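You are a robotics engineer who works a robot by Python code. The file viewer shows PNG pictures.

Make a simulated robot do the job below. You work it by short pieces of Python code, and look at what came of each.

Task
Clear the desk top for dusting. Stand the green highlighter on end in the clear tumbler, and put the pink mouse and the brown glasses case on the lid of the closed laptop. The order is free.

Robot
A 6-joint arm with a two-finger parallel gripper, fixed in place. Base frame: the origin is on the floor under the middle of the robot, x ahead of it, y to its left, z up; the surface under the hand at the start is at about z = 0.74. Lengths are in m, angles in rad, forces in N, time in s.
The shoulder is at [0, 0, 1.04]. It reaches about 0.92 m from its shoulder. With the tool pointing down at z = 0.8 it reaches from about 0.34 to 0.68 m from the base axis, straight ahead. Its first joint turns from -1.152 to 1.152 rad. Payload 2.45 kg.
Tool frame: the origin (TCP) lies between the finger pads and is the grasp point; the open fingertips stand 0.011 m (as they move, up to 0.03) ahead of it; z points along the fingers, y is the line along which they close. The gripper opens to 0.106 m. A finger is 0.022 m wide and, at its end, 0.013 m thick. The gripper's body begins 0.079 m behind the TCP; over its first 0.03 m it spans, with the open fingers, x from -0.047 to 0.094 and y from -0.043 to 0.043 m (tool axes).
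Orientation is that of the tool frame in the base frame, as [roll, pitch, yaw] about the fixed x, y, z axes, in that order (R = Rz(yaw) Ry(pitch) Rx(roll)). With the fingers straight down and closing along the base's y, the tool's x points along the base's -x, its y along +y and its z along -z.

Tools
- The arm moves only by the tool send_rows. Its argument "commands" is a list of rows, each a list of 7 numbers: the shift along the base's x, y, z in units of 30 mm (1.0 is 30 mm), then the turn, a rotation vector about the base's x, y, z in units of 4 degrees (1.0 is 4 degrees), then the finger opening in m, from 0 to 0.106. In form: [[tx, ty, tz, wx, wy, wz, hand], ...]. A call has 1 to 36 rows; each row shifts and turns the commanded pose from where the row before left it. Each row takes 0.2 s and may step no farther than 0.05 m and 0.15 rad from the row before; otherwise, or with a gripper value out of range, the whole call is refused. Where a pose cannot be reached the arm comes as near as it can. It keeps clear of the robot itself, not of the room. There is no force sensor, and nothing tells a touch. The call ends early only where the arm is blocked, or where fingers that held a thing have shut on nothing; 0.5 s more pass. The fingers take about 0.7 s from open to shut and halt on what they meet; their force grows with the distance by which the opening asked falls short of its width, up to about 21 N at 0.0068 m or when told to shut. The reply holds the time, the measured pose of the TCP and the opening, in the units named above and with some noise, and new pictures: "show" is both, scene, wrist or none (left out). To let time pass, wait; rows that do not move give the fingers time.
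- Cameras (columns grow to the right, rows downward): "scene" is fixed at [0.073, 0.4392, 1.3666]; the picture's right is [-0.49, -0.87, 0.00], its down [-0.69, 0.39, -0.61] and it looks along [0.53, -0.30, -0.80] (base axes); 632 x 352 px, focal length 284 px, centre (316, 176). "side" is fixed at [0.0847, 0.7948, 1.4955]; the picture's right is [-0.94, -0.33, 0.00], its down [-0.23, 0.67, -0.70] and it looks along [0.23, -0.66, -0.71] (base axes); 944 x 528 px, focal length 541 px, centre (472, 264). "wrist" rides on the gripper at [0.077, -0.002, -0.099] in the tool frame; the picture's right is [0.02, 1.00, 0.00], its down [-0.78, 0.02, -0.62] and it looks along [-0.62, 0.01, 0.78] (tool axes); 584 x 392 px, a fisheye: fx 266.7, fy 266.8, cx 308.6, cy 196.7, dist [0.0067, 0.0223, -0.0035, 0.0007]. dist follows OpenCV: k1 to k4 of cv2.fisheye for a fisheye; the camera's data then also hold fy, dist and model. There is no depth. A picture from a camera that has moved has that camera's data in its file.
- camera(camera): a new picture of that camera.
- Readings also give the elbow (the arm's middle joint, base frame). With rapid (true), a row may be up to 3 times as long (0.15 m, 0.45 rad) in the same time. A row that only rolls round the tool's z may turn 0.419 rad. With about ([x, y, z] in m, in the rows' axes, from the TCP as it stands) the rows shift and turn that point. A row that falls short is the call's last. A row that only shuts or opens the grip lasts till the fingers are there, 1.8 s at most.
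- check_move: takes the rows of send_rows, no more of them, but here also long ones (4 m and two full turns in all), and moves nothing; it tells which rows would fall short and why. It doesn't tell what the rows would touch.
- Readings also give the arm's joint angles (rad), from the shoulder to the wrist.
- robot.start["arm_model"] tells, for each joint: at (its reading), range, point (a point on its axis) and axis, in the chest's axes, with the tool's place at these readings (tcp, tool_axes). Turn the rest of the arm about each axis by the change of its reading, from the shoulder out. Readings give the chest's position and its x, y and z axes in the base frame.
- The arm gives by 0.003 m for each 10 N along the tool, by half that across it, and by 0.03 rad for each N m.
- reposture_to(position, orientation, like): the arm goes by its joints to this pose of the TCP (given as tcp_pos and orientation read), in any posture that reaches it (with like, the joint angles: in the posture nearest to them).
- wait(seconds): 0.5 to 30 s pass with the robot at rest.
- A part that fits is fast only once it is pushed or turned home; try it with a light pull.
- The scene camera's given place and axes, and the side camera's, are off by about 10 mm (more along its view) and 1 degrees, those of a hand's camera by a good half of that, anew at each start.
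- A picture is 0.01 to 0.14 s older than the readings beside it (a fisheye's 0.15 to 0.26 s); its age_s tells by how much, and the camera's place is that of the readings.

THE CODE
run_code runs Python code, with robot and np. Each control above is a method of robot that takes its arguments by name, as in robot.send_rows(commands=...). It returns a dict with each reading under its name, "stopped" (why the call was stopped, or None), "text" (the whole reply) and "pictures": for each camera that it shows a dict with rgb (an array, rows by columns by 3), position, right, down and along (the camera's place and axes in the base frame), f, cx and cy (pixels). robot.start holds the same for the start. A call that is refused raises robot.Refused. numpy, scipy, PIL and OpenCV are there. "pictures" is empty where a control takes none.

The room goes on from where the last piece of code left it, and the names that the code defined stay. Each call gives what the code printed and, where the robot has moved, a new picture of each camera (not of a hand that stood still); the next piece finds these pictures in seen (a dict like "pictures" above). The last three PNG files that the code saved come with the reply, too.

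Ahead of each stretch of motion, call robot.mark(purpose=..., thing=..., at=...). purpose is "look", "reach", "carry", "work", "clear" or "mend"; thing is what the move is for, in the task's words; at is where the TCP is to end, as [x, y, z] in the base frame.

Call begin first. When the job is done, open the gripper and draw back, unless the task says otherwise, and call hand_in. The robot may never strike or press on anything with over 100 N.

Request:
begin()

```text
The code runs in /workdir/runs/start0.
t: 0.0
tcp_pos: [0.358, -0.0245, 1.0051]
orientation: [-3.141, -0.001, 3.141]
gripper_width: 0.1059
joint angles: [0.068, -0.007, 0.0, 2.002, 0.0, 1.571, -0.068]
elbow: [-0.0013, 0.0004, 1.3521]
chest position: [-0.0, -0.0006, 1.0394]
chest axes: [[1.0, 0.0, 0.0], [0.0, 1.0, 0.0], [0.0, 0.0, 1.0]]
at 0 s; pictures: scene, wrist, side
```

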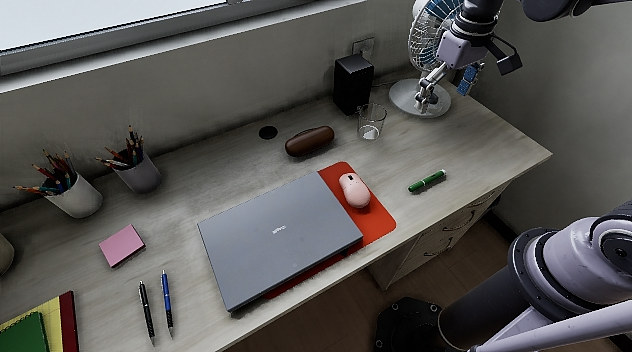

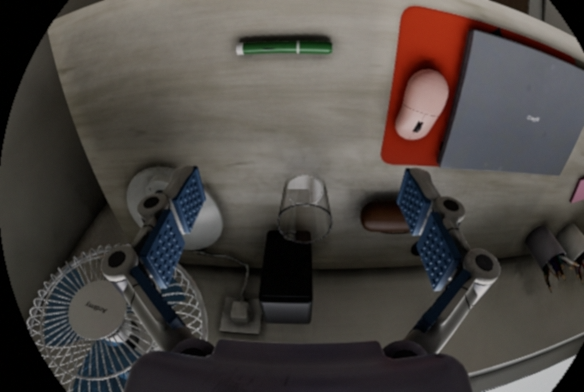

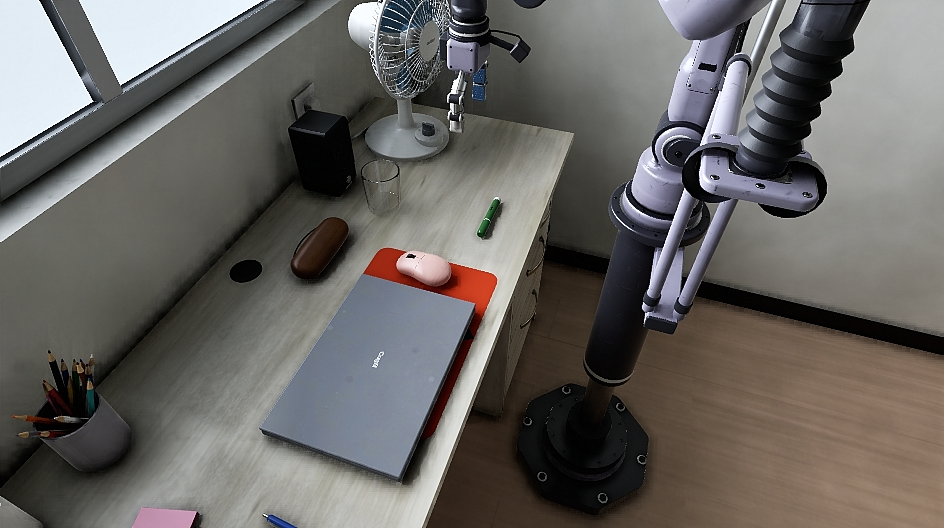

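```python
import cv2, os
from PIL import Image
print(robot.start.keys())
print(robot.start['text'])
print(robot.start['arm_model'])
P=robot.start['pictures']
for k,v in P.items():
    print(k,{a:b for a,b in v.items() if a!='rgb'})
def crop(pic,box,s,name):
    im=Image.fromarray(pic['rgb']).crop(box)
    im=im.resize((im.width*s,im.height*s),Image.BICUBIC)
    im.save(name)
crop(P['side'],(270,130,530,330),5,'a.png')
crop(P['scene'],(270,80,470,240),6,'b.png')
crop(P['wrist'],(200,0,584,270),3,'c.png')
print(os.getcwd())
```

```text
dict_keys(['stopped', 'text', 't', 'tcp_pos', 'orientation', 'gripper_width', 'joint angles', 'elbow', 'chest position', 'chest axes', 'pictures', 'arm_model'])
t: 0.0
tcp_pos: [0.358, -0.0245, 1.0051]
orientation: [-3.141, -0.001, 3.141]
gripper_width: 0.1059
joint angles: [0.068, -0.007, 0.0, 2.002, 0.0, 1.571, -0.068]
elbow: [-0.0013, 0.0004, 1.3521]
chest position: [-0.0, -0.0006, 1.0394]
chest axes: [[1.0, 0.0, 0.0], [0.0, 1.0, 0.0], [0.0, 0.0, 1.0]]
{'at': [0.06789, -0.00768, 0.0, 2.00189, -0.00017, 1.57045, -0.06789], 'range': [[-1.11701, 1.11701], [-0.90757, 1.46608], [0.0, 0.0], [0.48869, 2.9147], [-2.86234, 2.86234], [-2.00713, 2.00713], [-3.00197, 3.00197]], 'point': [[0.0, 0.0, -0.115], [0.0, 0.0, 0.0], [-0.0007, 0.0, 0.0936], [-0.0024, 0.0002, 0.312], [0.2587, -0.0176, 0.1916], [0.3584, -0.0244, 0.1916], [0.3585, -0.0244, 0.1276]], 'axis': [[0.0, 0.0, -1.0], [0.0, 0.0, 0.0], [0.0, 0.0, 0.0], [0.0, 0.0, 0.0], [0.9977, -0.0679, 0.0], [0.0679, 0.9977, -0.0001], [0.0003, -0.0001, -1.0]], 'slides': [False, False, False, False, False, False, False], 'tcp': [0.3585, -0.0244, -0.0344], 'tool_axes': [[-1.0, 0.0, -0.0003], [0.0, 1.0, -0.0001], [0.0003, -0.0001, -1.0]]}
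scene {'position': array([0.073 , 0.4392, 1.3666]), 'right': array([-0.4875, -0.8731,  0.    ]), 'down': array([-0.6943,  0.3876, -0.6064]), 'along': array([ 0.5295, -0.2956, -0.7951]), 'f': 284.2, 'cx': 316.0, 'cy': 176.0, 'age_s': 0.027}
wrist {'position': array([ 0.2811, -0.0266,  1.1059]), 'right': array([-2.220e-02,  9.998e-01,  1.000e-04]), 'down': array([0.7833, 0.0173, 0.6213]), 'along': array([ 0.6212,  0.0139, -0.7835]), 'f': 266.7, 'cx': 308.6, 'cy': 196.7, 'fy': 266.8, 'dist': array([ 0.0067,  0.0223, -0.0035,  0.0007]), 'model': 'fisheye', 'age_s': 0.226}
side {'position': array([0.0847, 0.7948, 1.4955]), 'right': array([-0.9444, -0.3287,  0.    ]), 'down': array([-0.2345,  0.6739, -0.7006]), 'along': array([ 0.2303, -0.6616, -0.7136]), 'f': 541.0, 'cx': 472.0, 'cy': 264.0, 'age_s': 0.104}
/workdir/runs/start0
at 0 s; pictures: a.png, b.png, c.png
```

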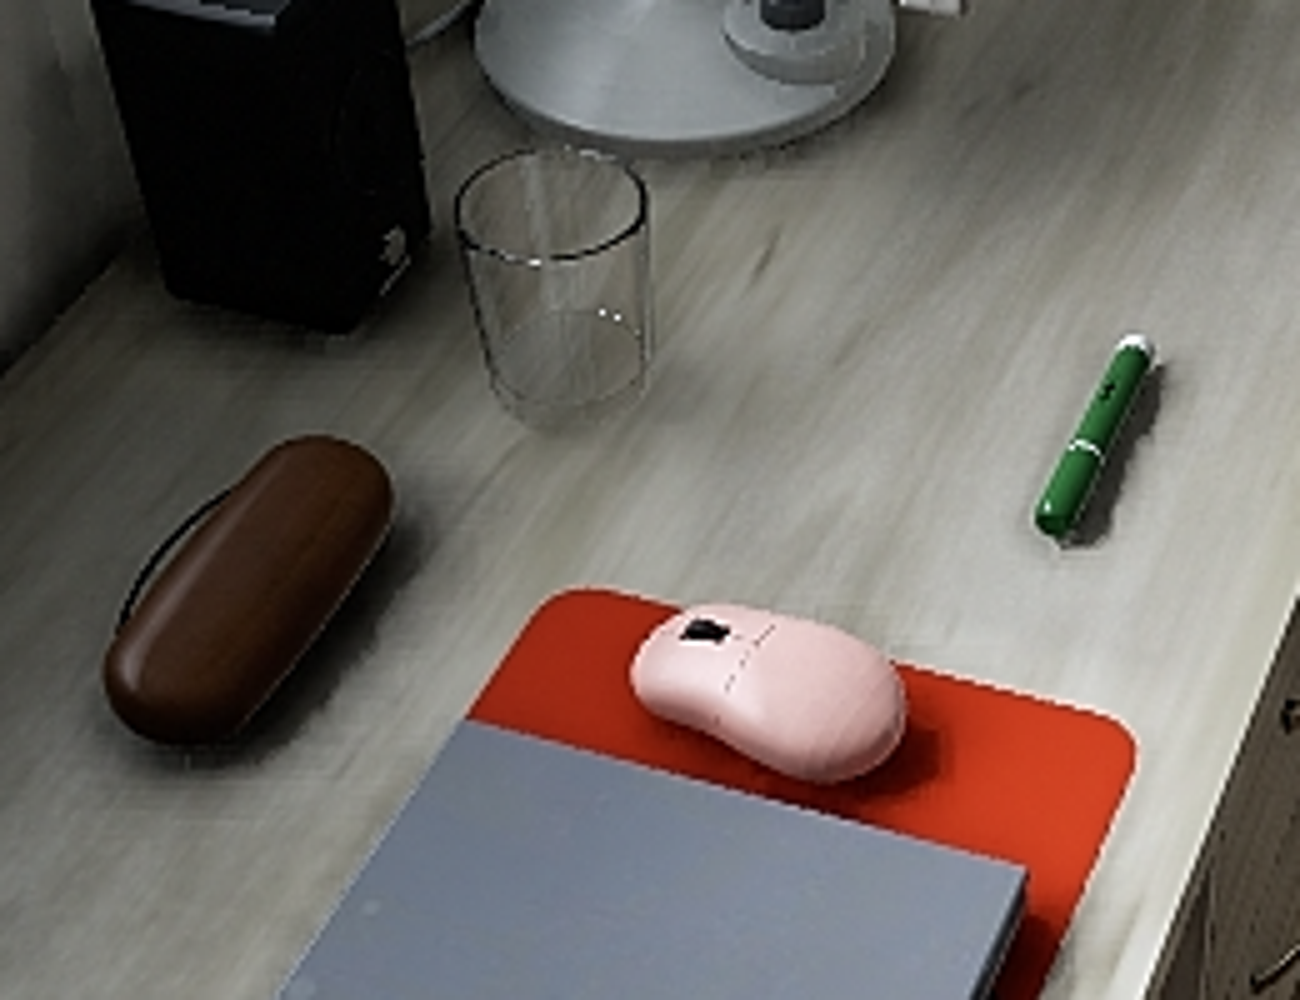

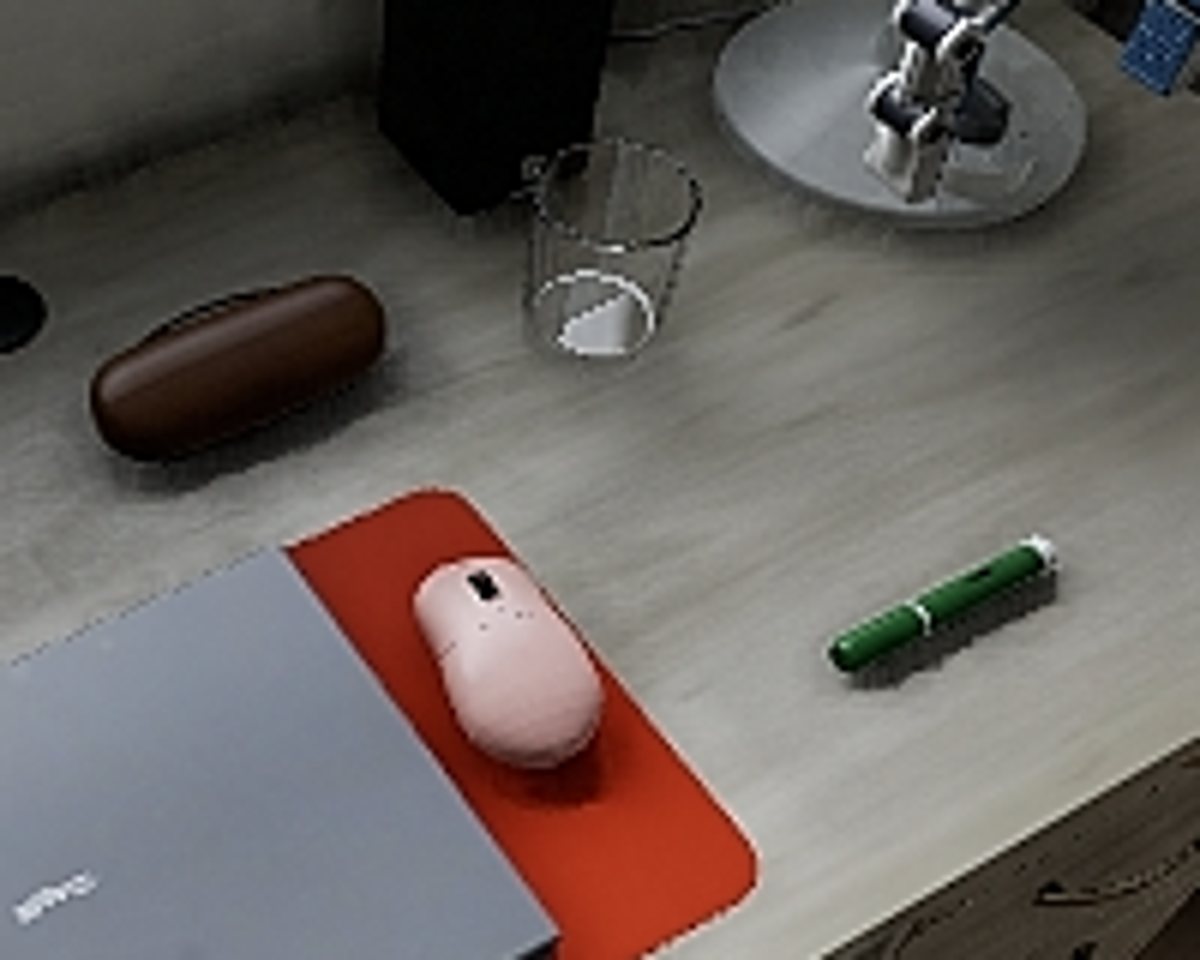

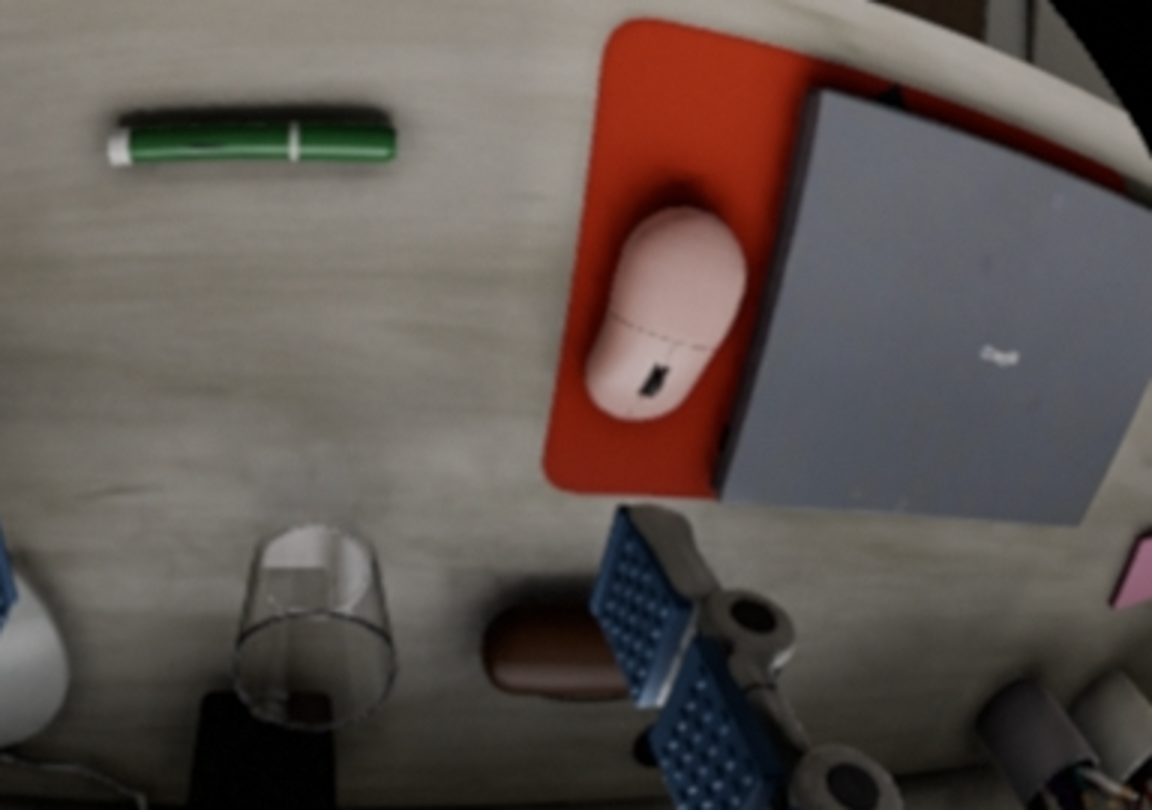

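```python
from scipy.spatial.transform import Rotation as Rot
from scipy.optimize import least_squares
np.set_printoptions(precision=4,suppress=True,linewidth=150)
def axes(p):
    M=np.array([p['right'],p['down'],p['along']]).T
    U,S,Vt=np.linalg.svd(M); return U@Vt
def ray(p,u,v):
    if p.get('model')=='fisheye':
        x=(u-p['cx'])/p['f']; y=(v-p['cy'])/p['fy']; r=np.hypot(x,y); k=p['dist']; th=r
        for i in range(30):
            th=r/(1+k[0]*th**2+k[1]*th**4+k[2]*th**6+k[3]*th**8)
        d=np.array([np.sin(th)*x/max(r,1e-9),np.sin(th)*y/max(r,1e-9),np.cos(th)])
    else:
        d=np.array([(u-p['cx'])/p['f'],(v-p['cy'])/p['f'],1]); d/=np.linalg.norm(d)
    return axes(p)@d
def proj(p,X):
    X=np.asarray(X,float); c=(X-p['position'])@axes(p)
    if p.get('model')=='fisheye':
        r=np.hypot(c[...,0],c[...,1]); th=np.arctan2(r,c[...,2]); k=p['dist']
        td=th*(1+k[0]*th**2+k[1]*th**4+k[2]*th**6+k[3]*th**8)
        return np.stack([p['cx']+p['f']*td*c[...,0]/r,p['cy']+p['fy']*td*c[...,1]/r],-1)
    return np.stack([p['cx']+p['f']*c[...,0]/c[...,2],p['cy']+p['f']*c[...,1]/c[...,2]],-1)
def onz(p,u,v,z):
    d=ray(p,u,v); return p['position']+d*(z-p['position'][2])/d[2]
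def tri(obs):
    A=np.zeros((3,3));b=np.zeros(3)
    for p,u,v in obs:
        d=ray(p,u,v);M=np.eye(3)-np.outer(d,d);A+=M;b+=M@p['position']
    X=np.linalg.solve(A,b)
    return X,[np.round(proj(p,X)-[u,v],1) for p,u,v in obs]
S,C,W=P['side'],P['scene'],P['wrist']
fa=lambda x,y:(270+x/5-.5,130+y/5-.5)
fb=lambda x,y:(270+x/6-.5,80+y/6-.5)
fc=lambda x,y:(200+x/3-.5,y/3-.5)
feat={'lapFR':(fa(467,719),fb(281,546),fc(721,499)),
'lapNR':(fa(1026,868),fb(558,934),fc(821,90)),
'wheel':(fa(705,630),fb(482,584),fc(654,381)),
'ring':(fa(1085,450),fb(920,618),fc(294,142)),
'penwhite':(fa(1135,346),fb(1042,553),fc(119,147)),
'rim':(fa(552,205),fb(618,195),fc(315,670)),
}
for k,(a,b,c) in feat.items():
    print(k,tri([(S,*a),(C,*b),(W,*c)]))
    print('   ',onz(S,*a,.75),onz(C,*b,.75),onz(W,*c,.75))
def avg(cam,n=6):
    L=[robot.camera(camera=cam)['pictures'][cam] for i in range(n)]
    p=dict(L[0]); p['rgb']=np.mean([l['rgb'].astype(float) for l in L],0).round().astype(np.uint8)
    for k in ['position','right','down','along']: p[k]=np.mean([l[k] for l in L],0)
    return p
crop(S,(100,230,520,528),3,'a.png')
crop(C,(80,110,420,350),4,'b.png')
crop(W,(0,0,584,392),2,'c.png')
```

```text
lapFR (array([0.5002, 0.2007, 0.7522]), [array([4.5, 2.9]), array([-0.3, -0.5]), array([-0.4,  4.9])])
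    [0.5128 0.195  0.75  ] [0.4999 0.1998 0.75  ] [0.4919 0.1998 0.75  ]
lapNR (array([0.2766, 0.1992, 0.7538]), [array([5.5, 1.8]), array([ 0.6, -0.6]), array([0.8, 7.2])])
    [0.2882 0.1953 0.75  ] [0.2772 0.1998 0.75  ] [0.2667 0.1982 0.75  ]
wheel (array([0.4295, 0.1367, 0.7631]), [array([4.5, 2.6]), array([ 0. , -0.4]), array([0. , 6.2])])
    [0.4469 0.1211 0.75  ] [0.4362 0.1309 0.75  ] [0.4249 0.1406 0.75  ]
ring (array([ 0.3309, -0.038 ,  0.7415]), [array([5. , 1.6]), array([-0.1, -1. ]), array([1.5, 6.5])])
    [ 0.3396 -0.0302  0.75  ] [ 0.3248 -0.0295  0.75  ] [ 0.321  -0.0398  0.75  ]
penwhite (array([ 0.3321, -0.1156,  0.7393]), [array([5.1, 1.3]), array([ 0.1, -0.8]), array([2.2, 7. ])])
    [ 0.3405 -0.1034  0.75  ] [ 0.3256 -0.1039  0.75  ] [ 0.321  -0.1154  0.75  ]
rim (array([ 0.5704, -0.0278,  0.8146]), [array([2.9, 2.9]), array([-0.6, -0.8]), array([-0.9,  3.6])])
    [ 0.6278 -0.1139  0.75  ] [ 0.6244 -0.0818  0.75  ] [ 0.6252 -0.0265  0.75  ]
at 0 s; pictures: a.png, b.png, c.png
```

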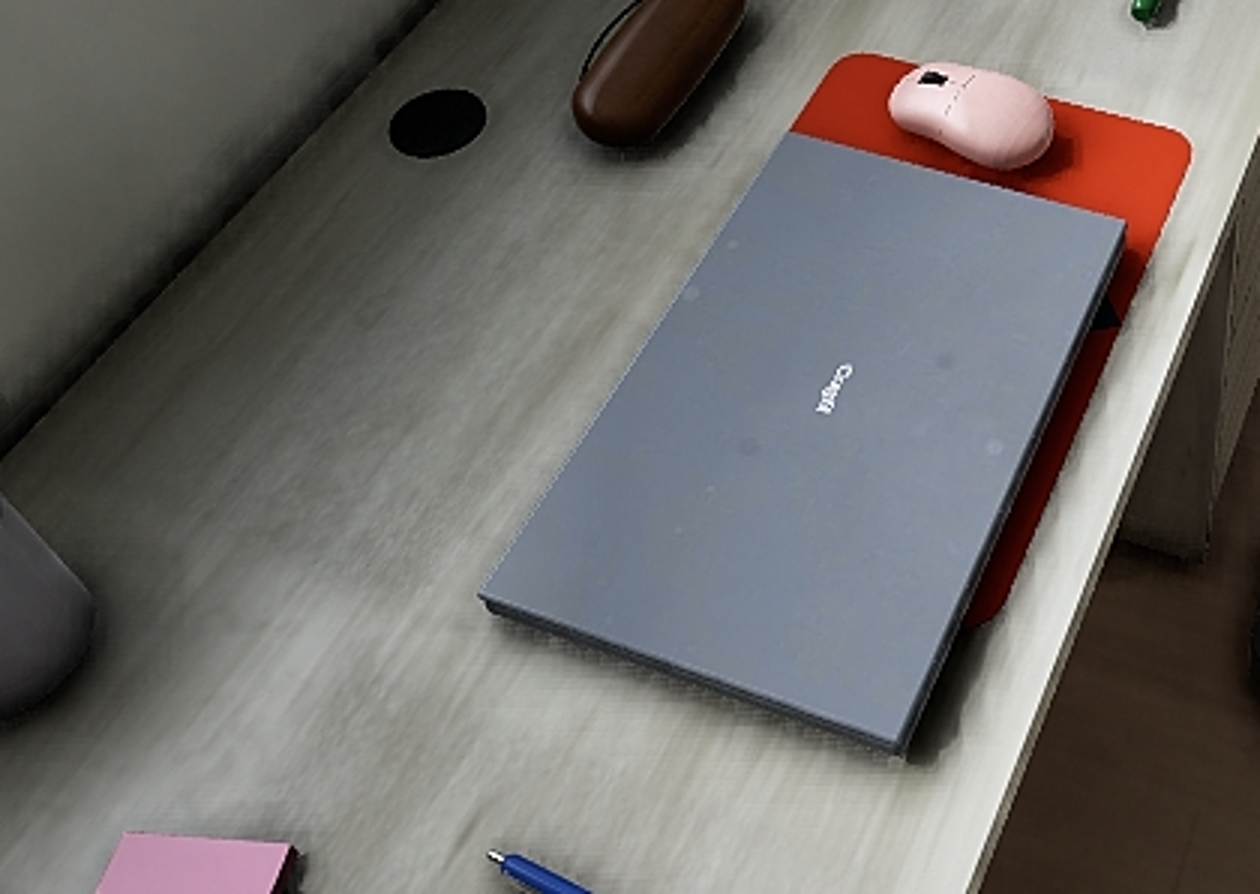

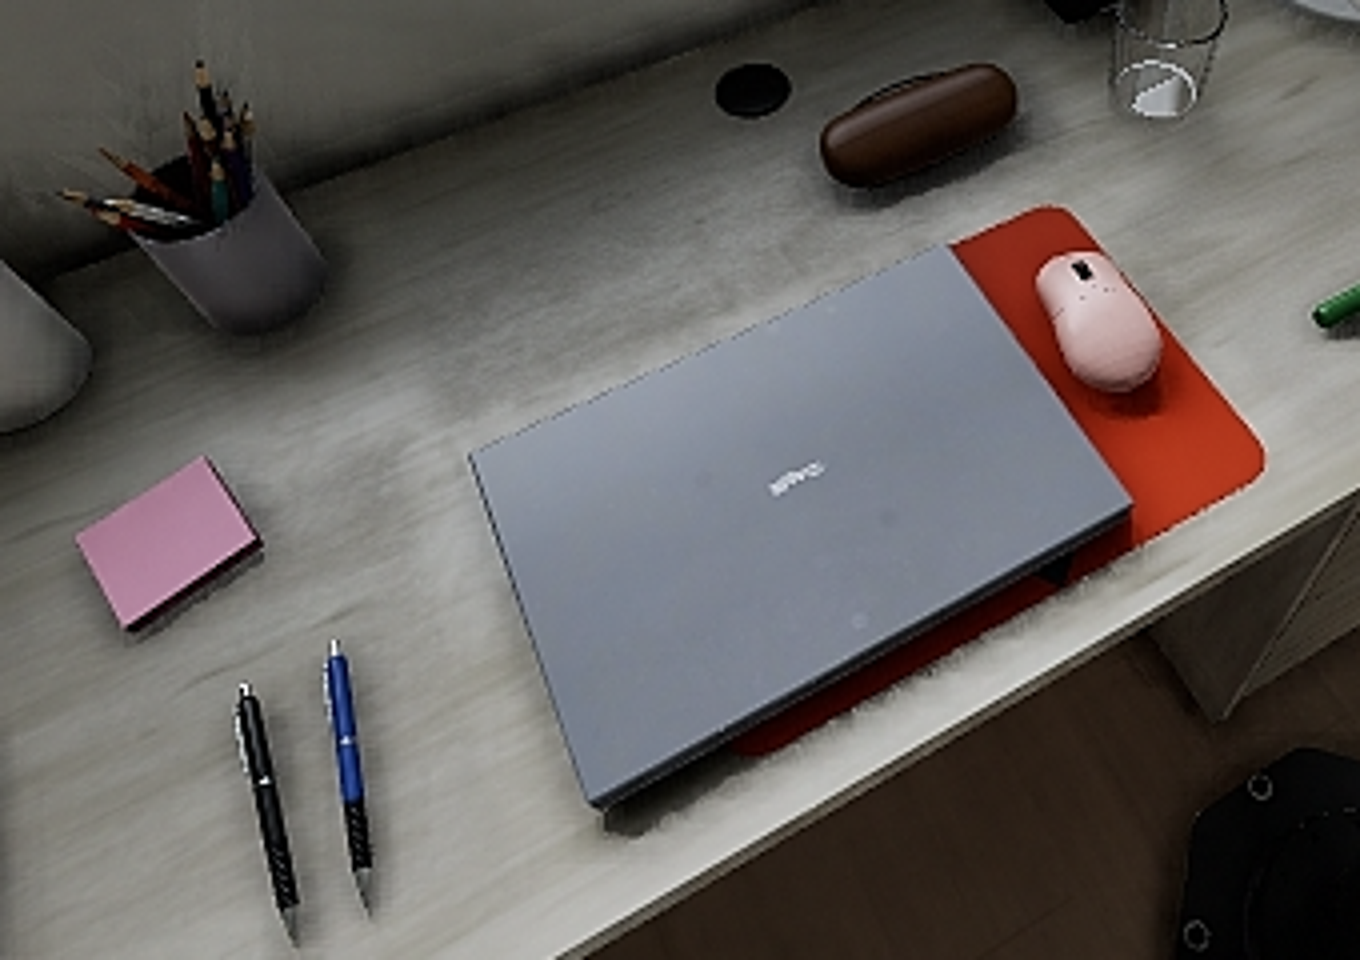

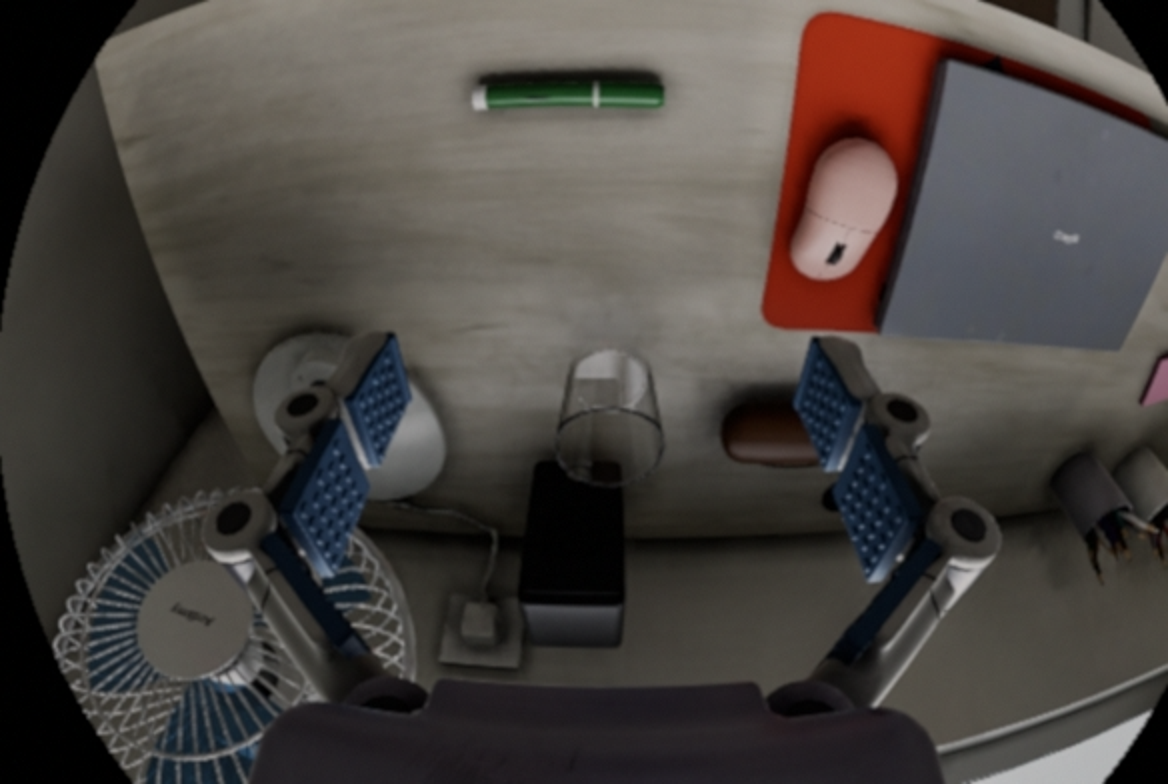

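```python
S0,C0,W0=avg('side',5),avg('scene',5),avg('wrist',5)
print(W0['position'],W0['along'],W0['right'])
crop(S0,(420,0,590,150),7,'a.png')
crop(C0,(400,0,570,170),7,'b.png')
crop(W0,(90,150,510,370),3,'c.png')
```

```text
[ 0.2811 -0.0266  1.1059] [ 0.6212  0.0139 -0.7835] [-0.0222  0.9998  0.0001]
at 0 s; pictures: a.png, b.png, c.png
```

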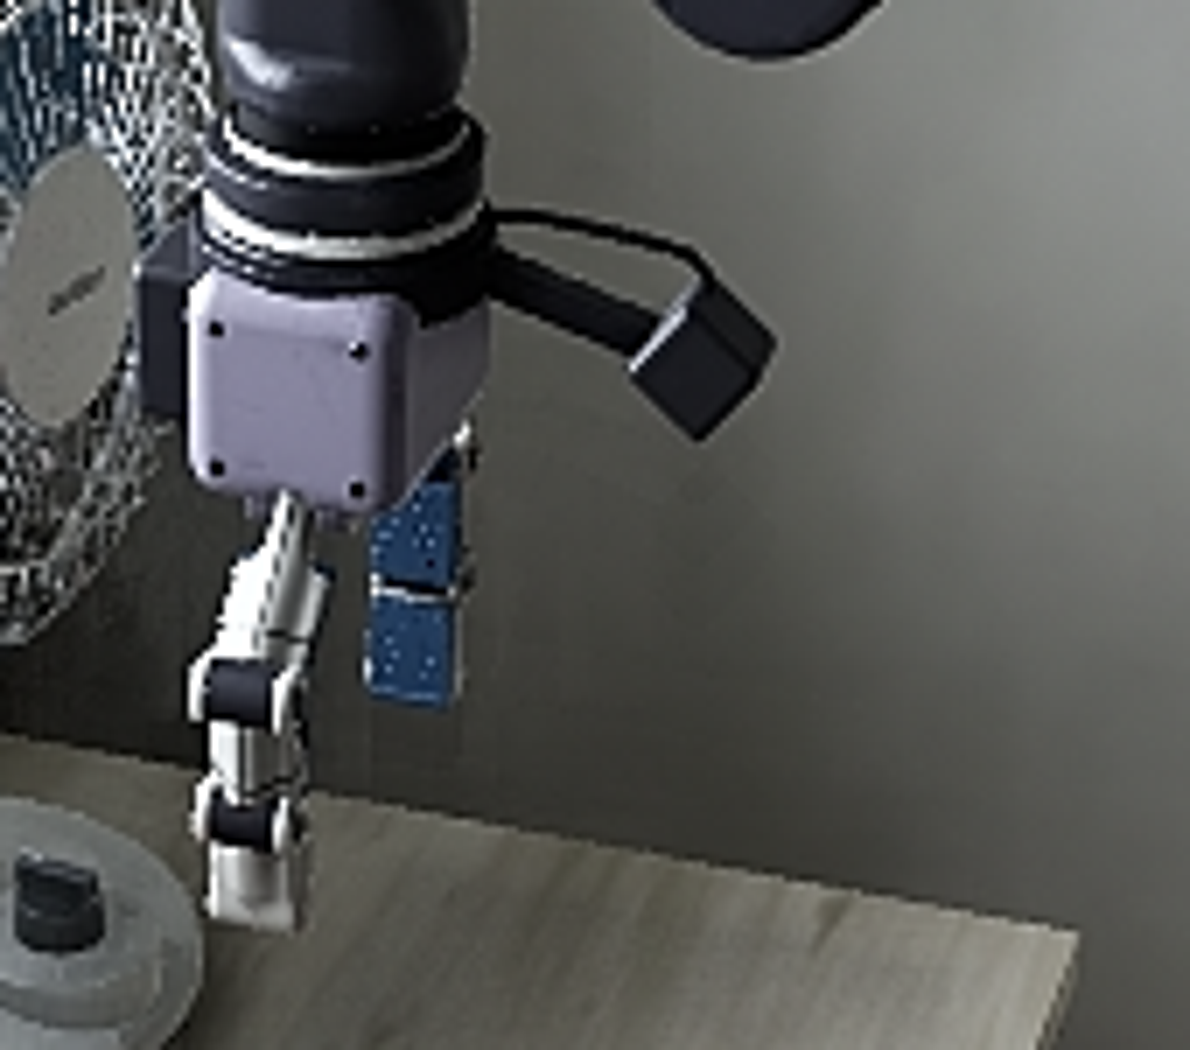

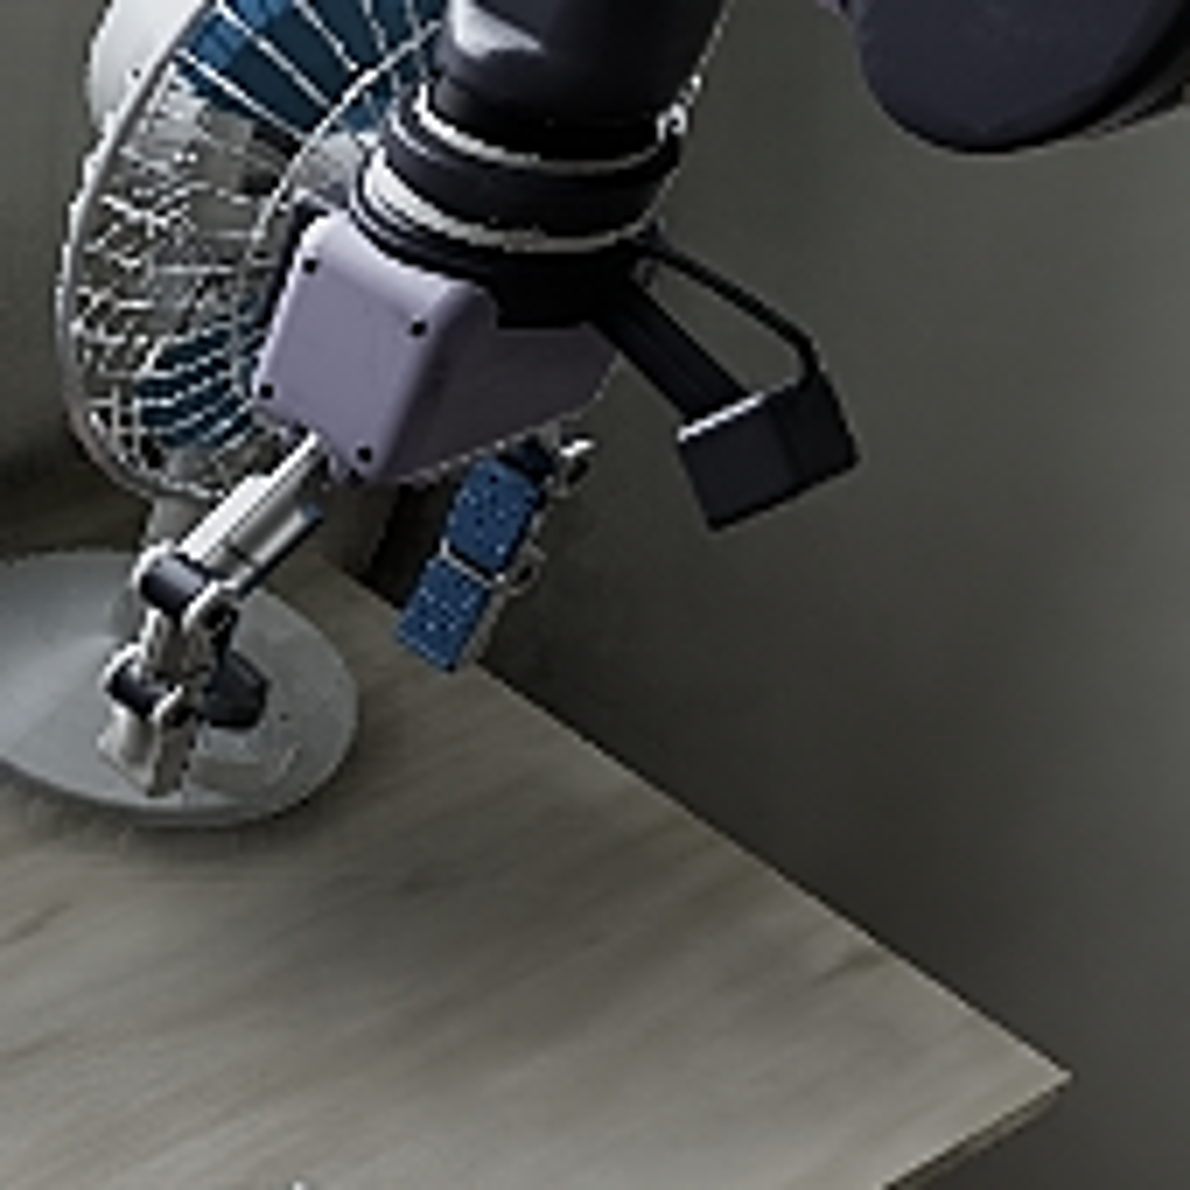

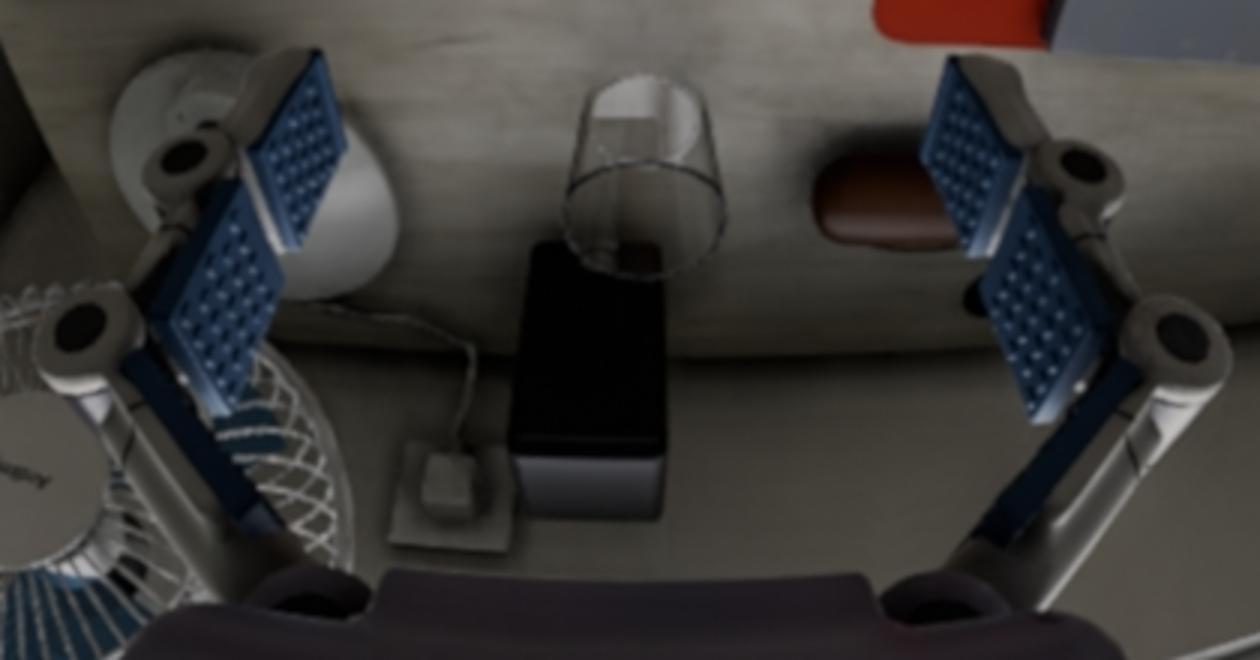

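```python
def F(x0,y0,s): return lambda x,y:(x0+x/s,y0+y/s)
sa,sb,sc=F(270,130,5),F(100,230,3),F(420,0,7)
ca,cb,cc=F(270,80,6),F(80,110,4),F(400,0,7)
wa,wb,wc=F(200,0,3),F(0,0,2),F(90,150,3)
def pose(r): return np.array(r['tcp_pos']),Rot.from_euler('xyz',r['orientation']).as_matrix()
p0=np.array([0.3583,-0.0245,1.0054]); R0=np.diag([-1.,1,-1])
print((W0['position']-p0)@R0, R0.T@axes(W0))
views={'S':('side',S0),'C':('scene',C0),'W0':('wrist',W0)}
obs={
'lapFR':{'S':sa(467,719),'C':ca(281,546),'W0':wa(721,499)},
'lapNR':{'S':sa(1026,868),'C':ca(558,934),'W0':wa(821,90)},
'lapFL':{'S':sb(479,595),'C':cb(470,456),'W0':wa(1079,525)},
'lapNL':{'S':sb(899,742),'C':cb(592,803)},
'logo':{'S':sb(833,388),'C':cb(797,478),'W0':wa(999,356)},
'wheel':{'S':sa(705,630),'C':ca(482,584),'W0':wa(654,381)},
'ring':{'S':sa(1085,451),'C':ca(920,618),'W0':wa(294,142)},
'penwhite':{'S':sa(1135,348),'C':ca(1042,553),'W0':wa(119,147)},
'rim':{'S':sa(552,205),'C':ca(618,195),'W0':wa(315,670)},
'deskcorner':{'S':sc(1078,932),'C':cc(1071,1076),'W0':wb(97,66)},
'hole':{'S':sb(438,123),'C':cb(753,90)},
'note1':{'S':sb(126,832),'C':cb(205,457),'W0':wa(1113,606)},
'note2':{'S':sb(291,844),'C':cb(258,537),'W0':wa(1142,537)},
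'bluepen':{'S':sb(489,855),'C':cb(334,640)},
's1':{'S':sc(216,329),'C':cc(310,264)},
's2':{'S':sc(359,351),'C':cc(418,328)},
's3':{'S':sc(217,467),'C':cc(266,390)},
's4':{'S':sc(357,489),'C':cc(364,455)},
}
T=lambda x,y,z:p0+R0@np.array([x,y,z])
known=[('W0',T(.0105,-.053,.011),wc(320,50),1.5),('W0',T(-.0105,-.053,.011),wc(346,148),1.5),('W0',T(.0105,.053,.011),wc(950,57),1.5),('W0',T(-.0105,.053,.011),wc(921,155),1.5),
('S',T(-.0105,-.053,.011),sc(368,698),.7),('S',T(.0105,-.053,.011),sc(447,710),.7),('C',T(-.0105,-.053,.011),cc(395,636),.7),('C',T(.0105,-.053,.011),cc(450,672),.7),
('S',T(0,.06,.011),sc(253,924),1.5),('C',T(0,.06,.011),cc(128,772),1.5)]
for v,X,uv,s in known: print(v,proj(views[v][1],X)-uv)
def corr(p,d):
    q=dict(p);A=axes(p);q['position']=p['position']+A@d[:3];B=A@Rot.from_rotvec(d[3:]).as_matrix()
    q['right'],q['down'],q['along']=B.T; return q
ci={'side':0,'scene':1,'wrist':2}
def BA(verbose=True):
    global D,PT
    names=list(obs)
    X0=np.array([tri([(views[v][1],*uv) for v,uv in obs[n].items()])[0] for n in names])
    def res(x):
        d=x[:18].reshape(3,6);X=dict(zip(names,x[18:].reshape(-1,3)))
        V={k:corr(p,d[ci[c]]) for k,(c,p) in views.items()}
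        r=[]
        for n in names:
            for v,uv in obs[n].items(): r+=list((proj(V[v],X[n])-uv)/.5)
        for v,Y,uv,s in known: r+=list((proj(V[v],Y)-uv)/s)
        sg=np.array([.007,.007,.012,.012,.012,.012])
        r+=list(d[0]/sg)+list(d[1]/sg)+list(d[2]/(sg*.55))
        zs=np.array([X[n][2] for n in ['lapFR','lapNR','lapFL','lapNL','logo']]); r+=list((zs-zs.mean())/.001)
        r+=[(X['hole'][2]-X['deskcorner'][2]-.001)/.0015]
        return np.array(r)
    o=least_squares(res,np.r_[np.zeros(18),X0.ravel()],loss='soft_l1',x_scale=.01)
    D=o.x[:18].reshape(3,6);PT=dict(zip(names,o.x[18:].reshape(-1,3)))
    sd=np.sqrt(np.diag(np.linalg.inv(o.jac.T@o.jac)))[18:].reshape(-1,3)
    if verbose:
        print(o.cost);print(D)
        for i,n in enumerate(names): print(n,PT[n],sd[i],[np.round(proj(cal(views[v][1],views[v][0]),PT[n])-uv,1).tolist() for v,uv in obs[n].items()])
        print([np.round(proj(cal(views[v][1],views[v][0]),X)-uv,1).tolist() for v,X,uv,s in known])
def cal(p,c): return corr(p,D[ci[c]])
BA()
crop(S0,(280,205,370,295),12,'a.png')
crop(C0,(275,110,345,170),16,'b.png')
crop(S0,(345,145,425,225),13,'c.png')
```

```text
[ 0.0772 -0.0021 -0.1005] [[ 0.0222 -0.7833 -0.6212]
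 [ 0.9998  0.0173  0.0139]
 [-0.0001 -0.6214  0.7835]]
W0 [ 8.8108 -5.2465]
W0 [ 7.599 -5.284]
W0 [ 6.25   -3.6078]
W0 [ 6.8218 -4.3   ]
S [9.3965 0.1481]
S [8.9394 0.3134]
C [3.6867 0.6625]
C [3.4227 0.9121]
S [10.6995  0.2177]
C [4.8028 1.0592]
21.926936290010822
[[ 0.0101 -0.0048  0.0115 -0.0029  0.0093 -0.0082]
 [ 0.0109  0.0001  0.0021 -0.001  -0.0028 -0.0006]
 [ 0.0045 -0.0021 -0.0001  0.0017 -0.0026  0.0066]]
lapFR [0.4845 0.1969 0.761 ] [0.0028 0.0027 0.0037] [[-0.1, 0.0], [-0.0, 0.1], [-0.1, -0.1]]
lapNR [0.2668 0.1962 0.7616] [0.0019 0.0027 0.0036] [[-0.2, 0.3], [0.2, 0.1], [-0.2, 0.0]]
lapFL [0.4853 0.5219 0.7591] [0.004  0.0062 0.0042] [[0.0, -0.2], [-0.2, -0.4], [0.9, -0.2]]
lapNL [0.2642 0.5201 0.7603] [0.0032 0.0062 0.0039] [[-0.1, -0.4], [-0.3, 0.5]]
logo [0.3764 0.3584 0.7612] [0.0027 0.0043 0.0038] [[-0.1, 0.1], [-0.2, -0.3], [-0.2, -0.6]]
wheel [0.4151 0.1348 0.7724] [0.002  0.002  0.0035] [[0.1, 0.1], [0.3, 0.2], [0.0, 0.2]]
ring [ 0.3188 -0.0342  0.7517] [0.0014 0.0013 0.0038] [[0.3, 0.1], [-0.3, -0.2], [-0.0, -0.0]]
penwhite [ 0.3191 -0.1097  0.7491] [0.0016 0.0019 0.0041] [[0.9, -0.1], [-0.0, 0.2], [0.1, 0.4]]
rim [ 0.5483 -0.0227  0.8265] [0.003  0.0015 0.0031] [[0.1, 0.0], [-0.1, -0.1], [-0.0, -0.0]]
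deskcorner [ 0.2248 -0.4791  0.7174] [0.0031 0.0104 0.0077] [[-0.7, 0.0], [-0.4, -0.2], [-0.9, -0.7]]
hole [0.7261 0.235  0.7191] [0.0086 0.0059 0.0078] [[-0.2, 0.3], [1.9, -0.1]]
note1 [0.5748 0.6655 0.7421] [0.0053 0.008  0.005 ] [[0.1, 0.3], [0.1, -0.4], [0.1, 0.2]]
note2 [0.5026 0.6456 0.7427] [0.0046 0.0077 0.0049] [[0.0, 0.1], [0.3, 0.1], [0.1, 0.4]]
bluepen [0.4188 0.62   0.741 ] [0.0041 0.0074 0.0051] [[-0.2, -0.2], [0.1, 0.6]]
s1 [0.3734 0.018  1.1292] [0.0032 0.0055 0.0032] [[-0.0, -0.0], [-0.0, 0.0]]
s2 [0.3408 0.0165 1.1287] [0.0031 0.0059 0.0034] [[0.0, 0.1], [0.0, -0.1]]
s3 [0.3744 0.0162 1.0967] [0.0031 0.0053 0.0033] [[0.0, 0.0], [0.0, -0.0]]
s4 [0.3405 0.0176 1.0978] [0.0029 0.0056 0.0035] [[0.0, 0.1], [0.0, -0.1]]
[[1.4, 0.3], [1.0, -0.4], [-1.2, 0.1], [0.0, -0.6], [0.3, -0.9], [-0.0, -0.6], [0.1, -0.0], [-0.2, 0.2], [0.7, -0.4], [0.7, 0.5]]
at 0 s; pictures: a.png, b.png, c.png
```

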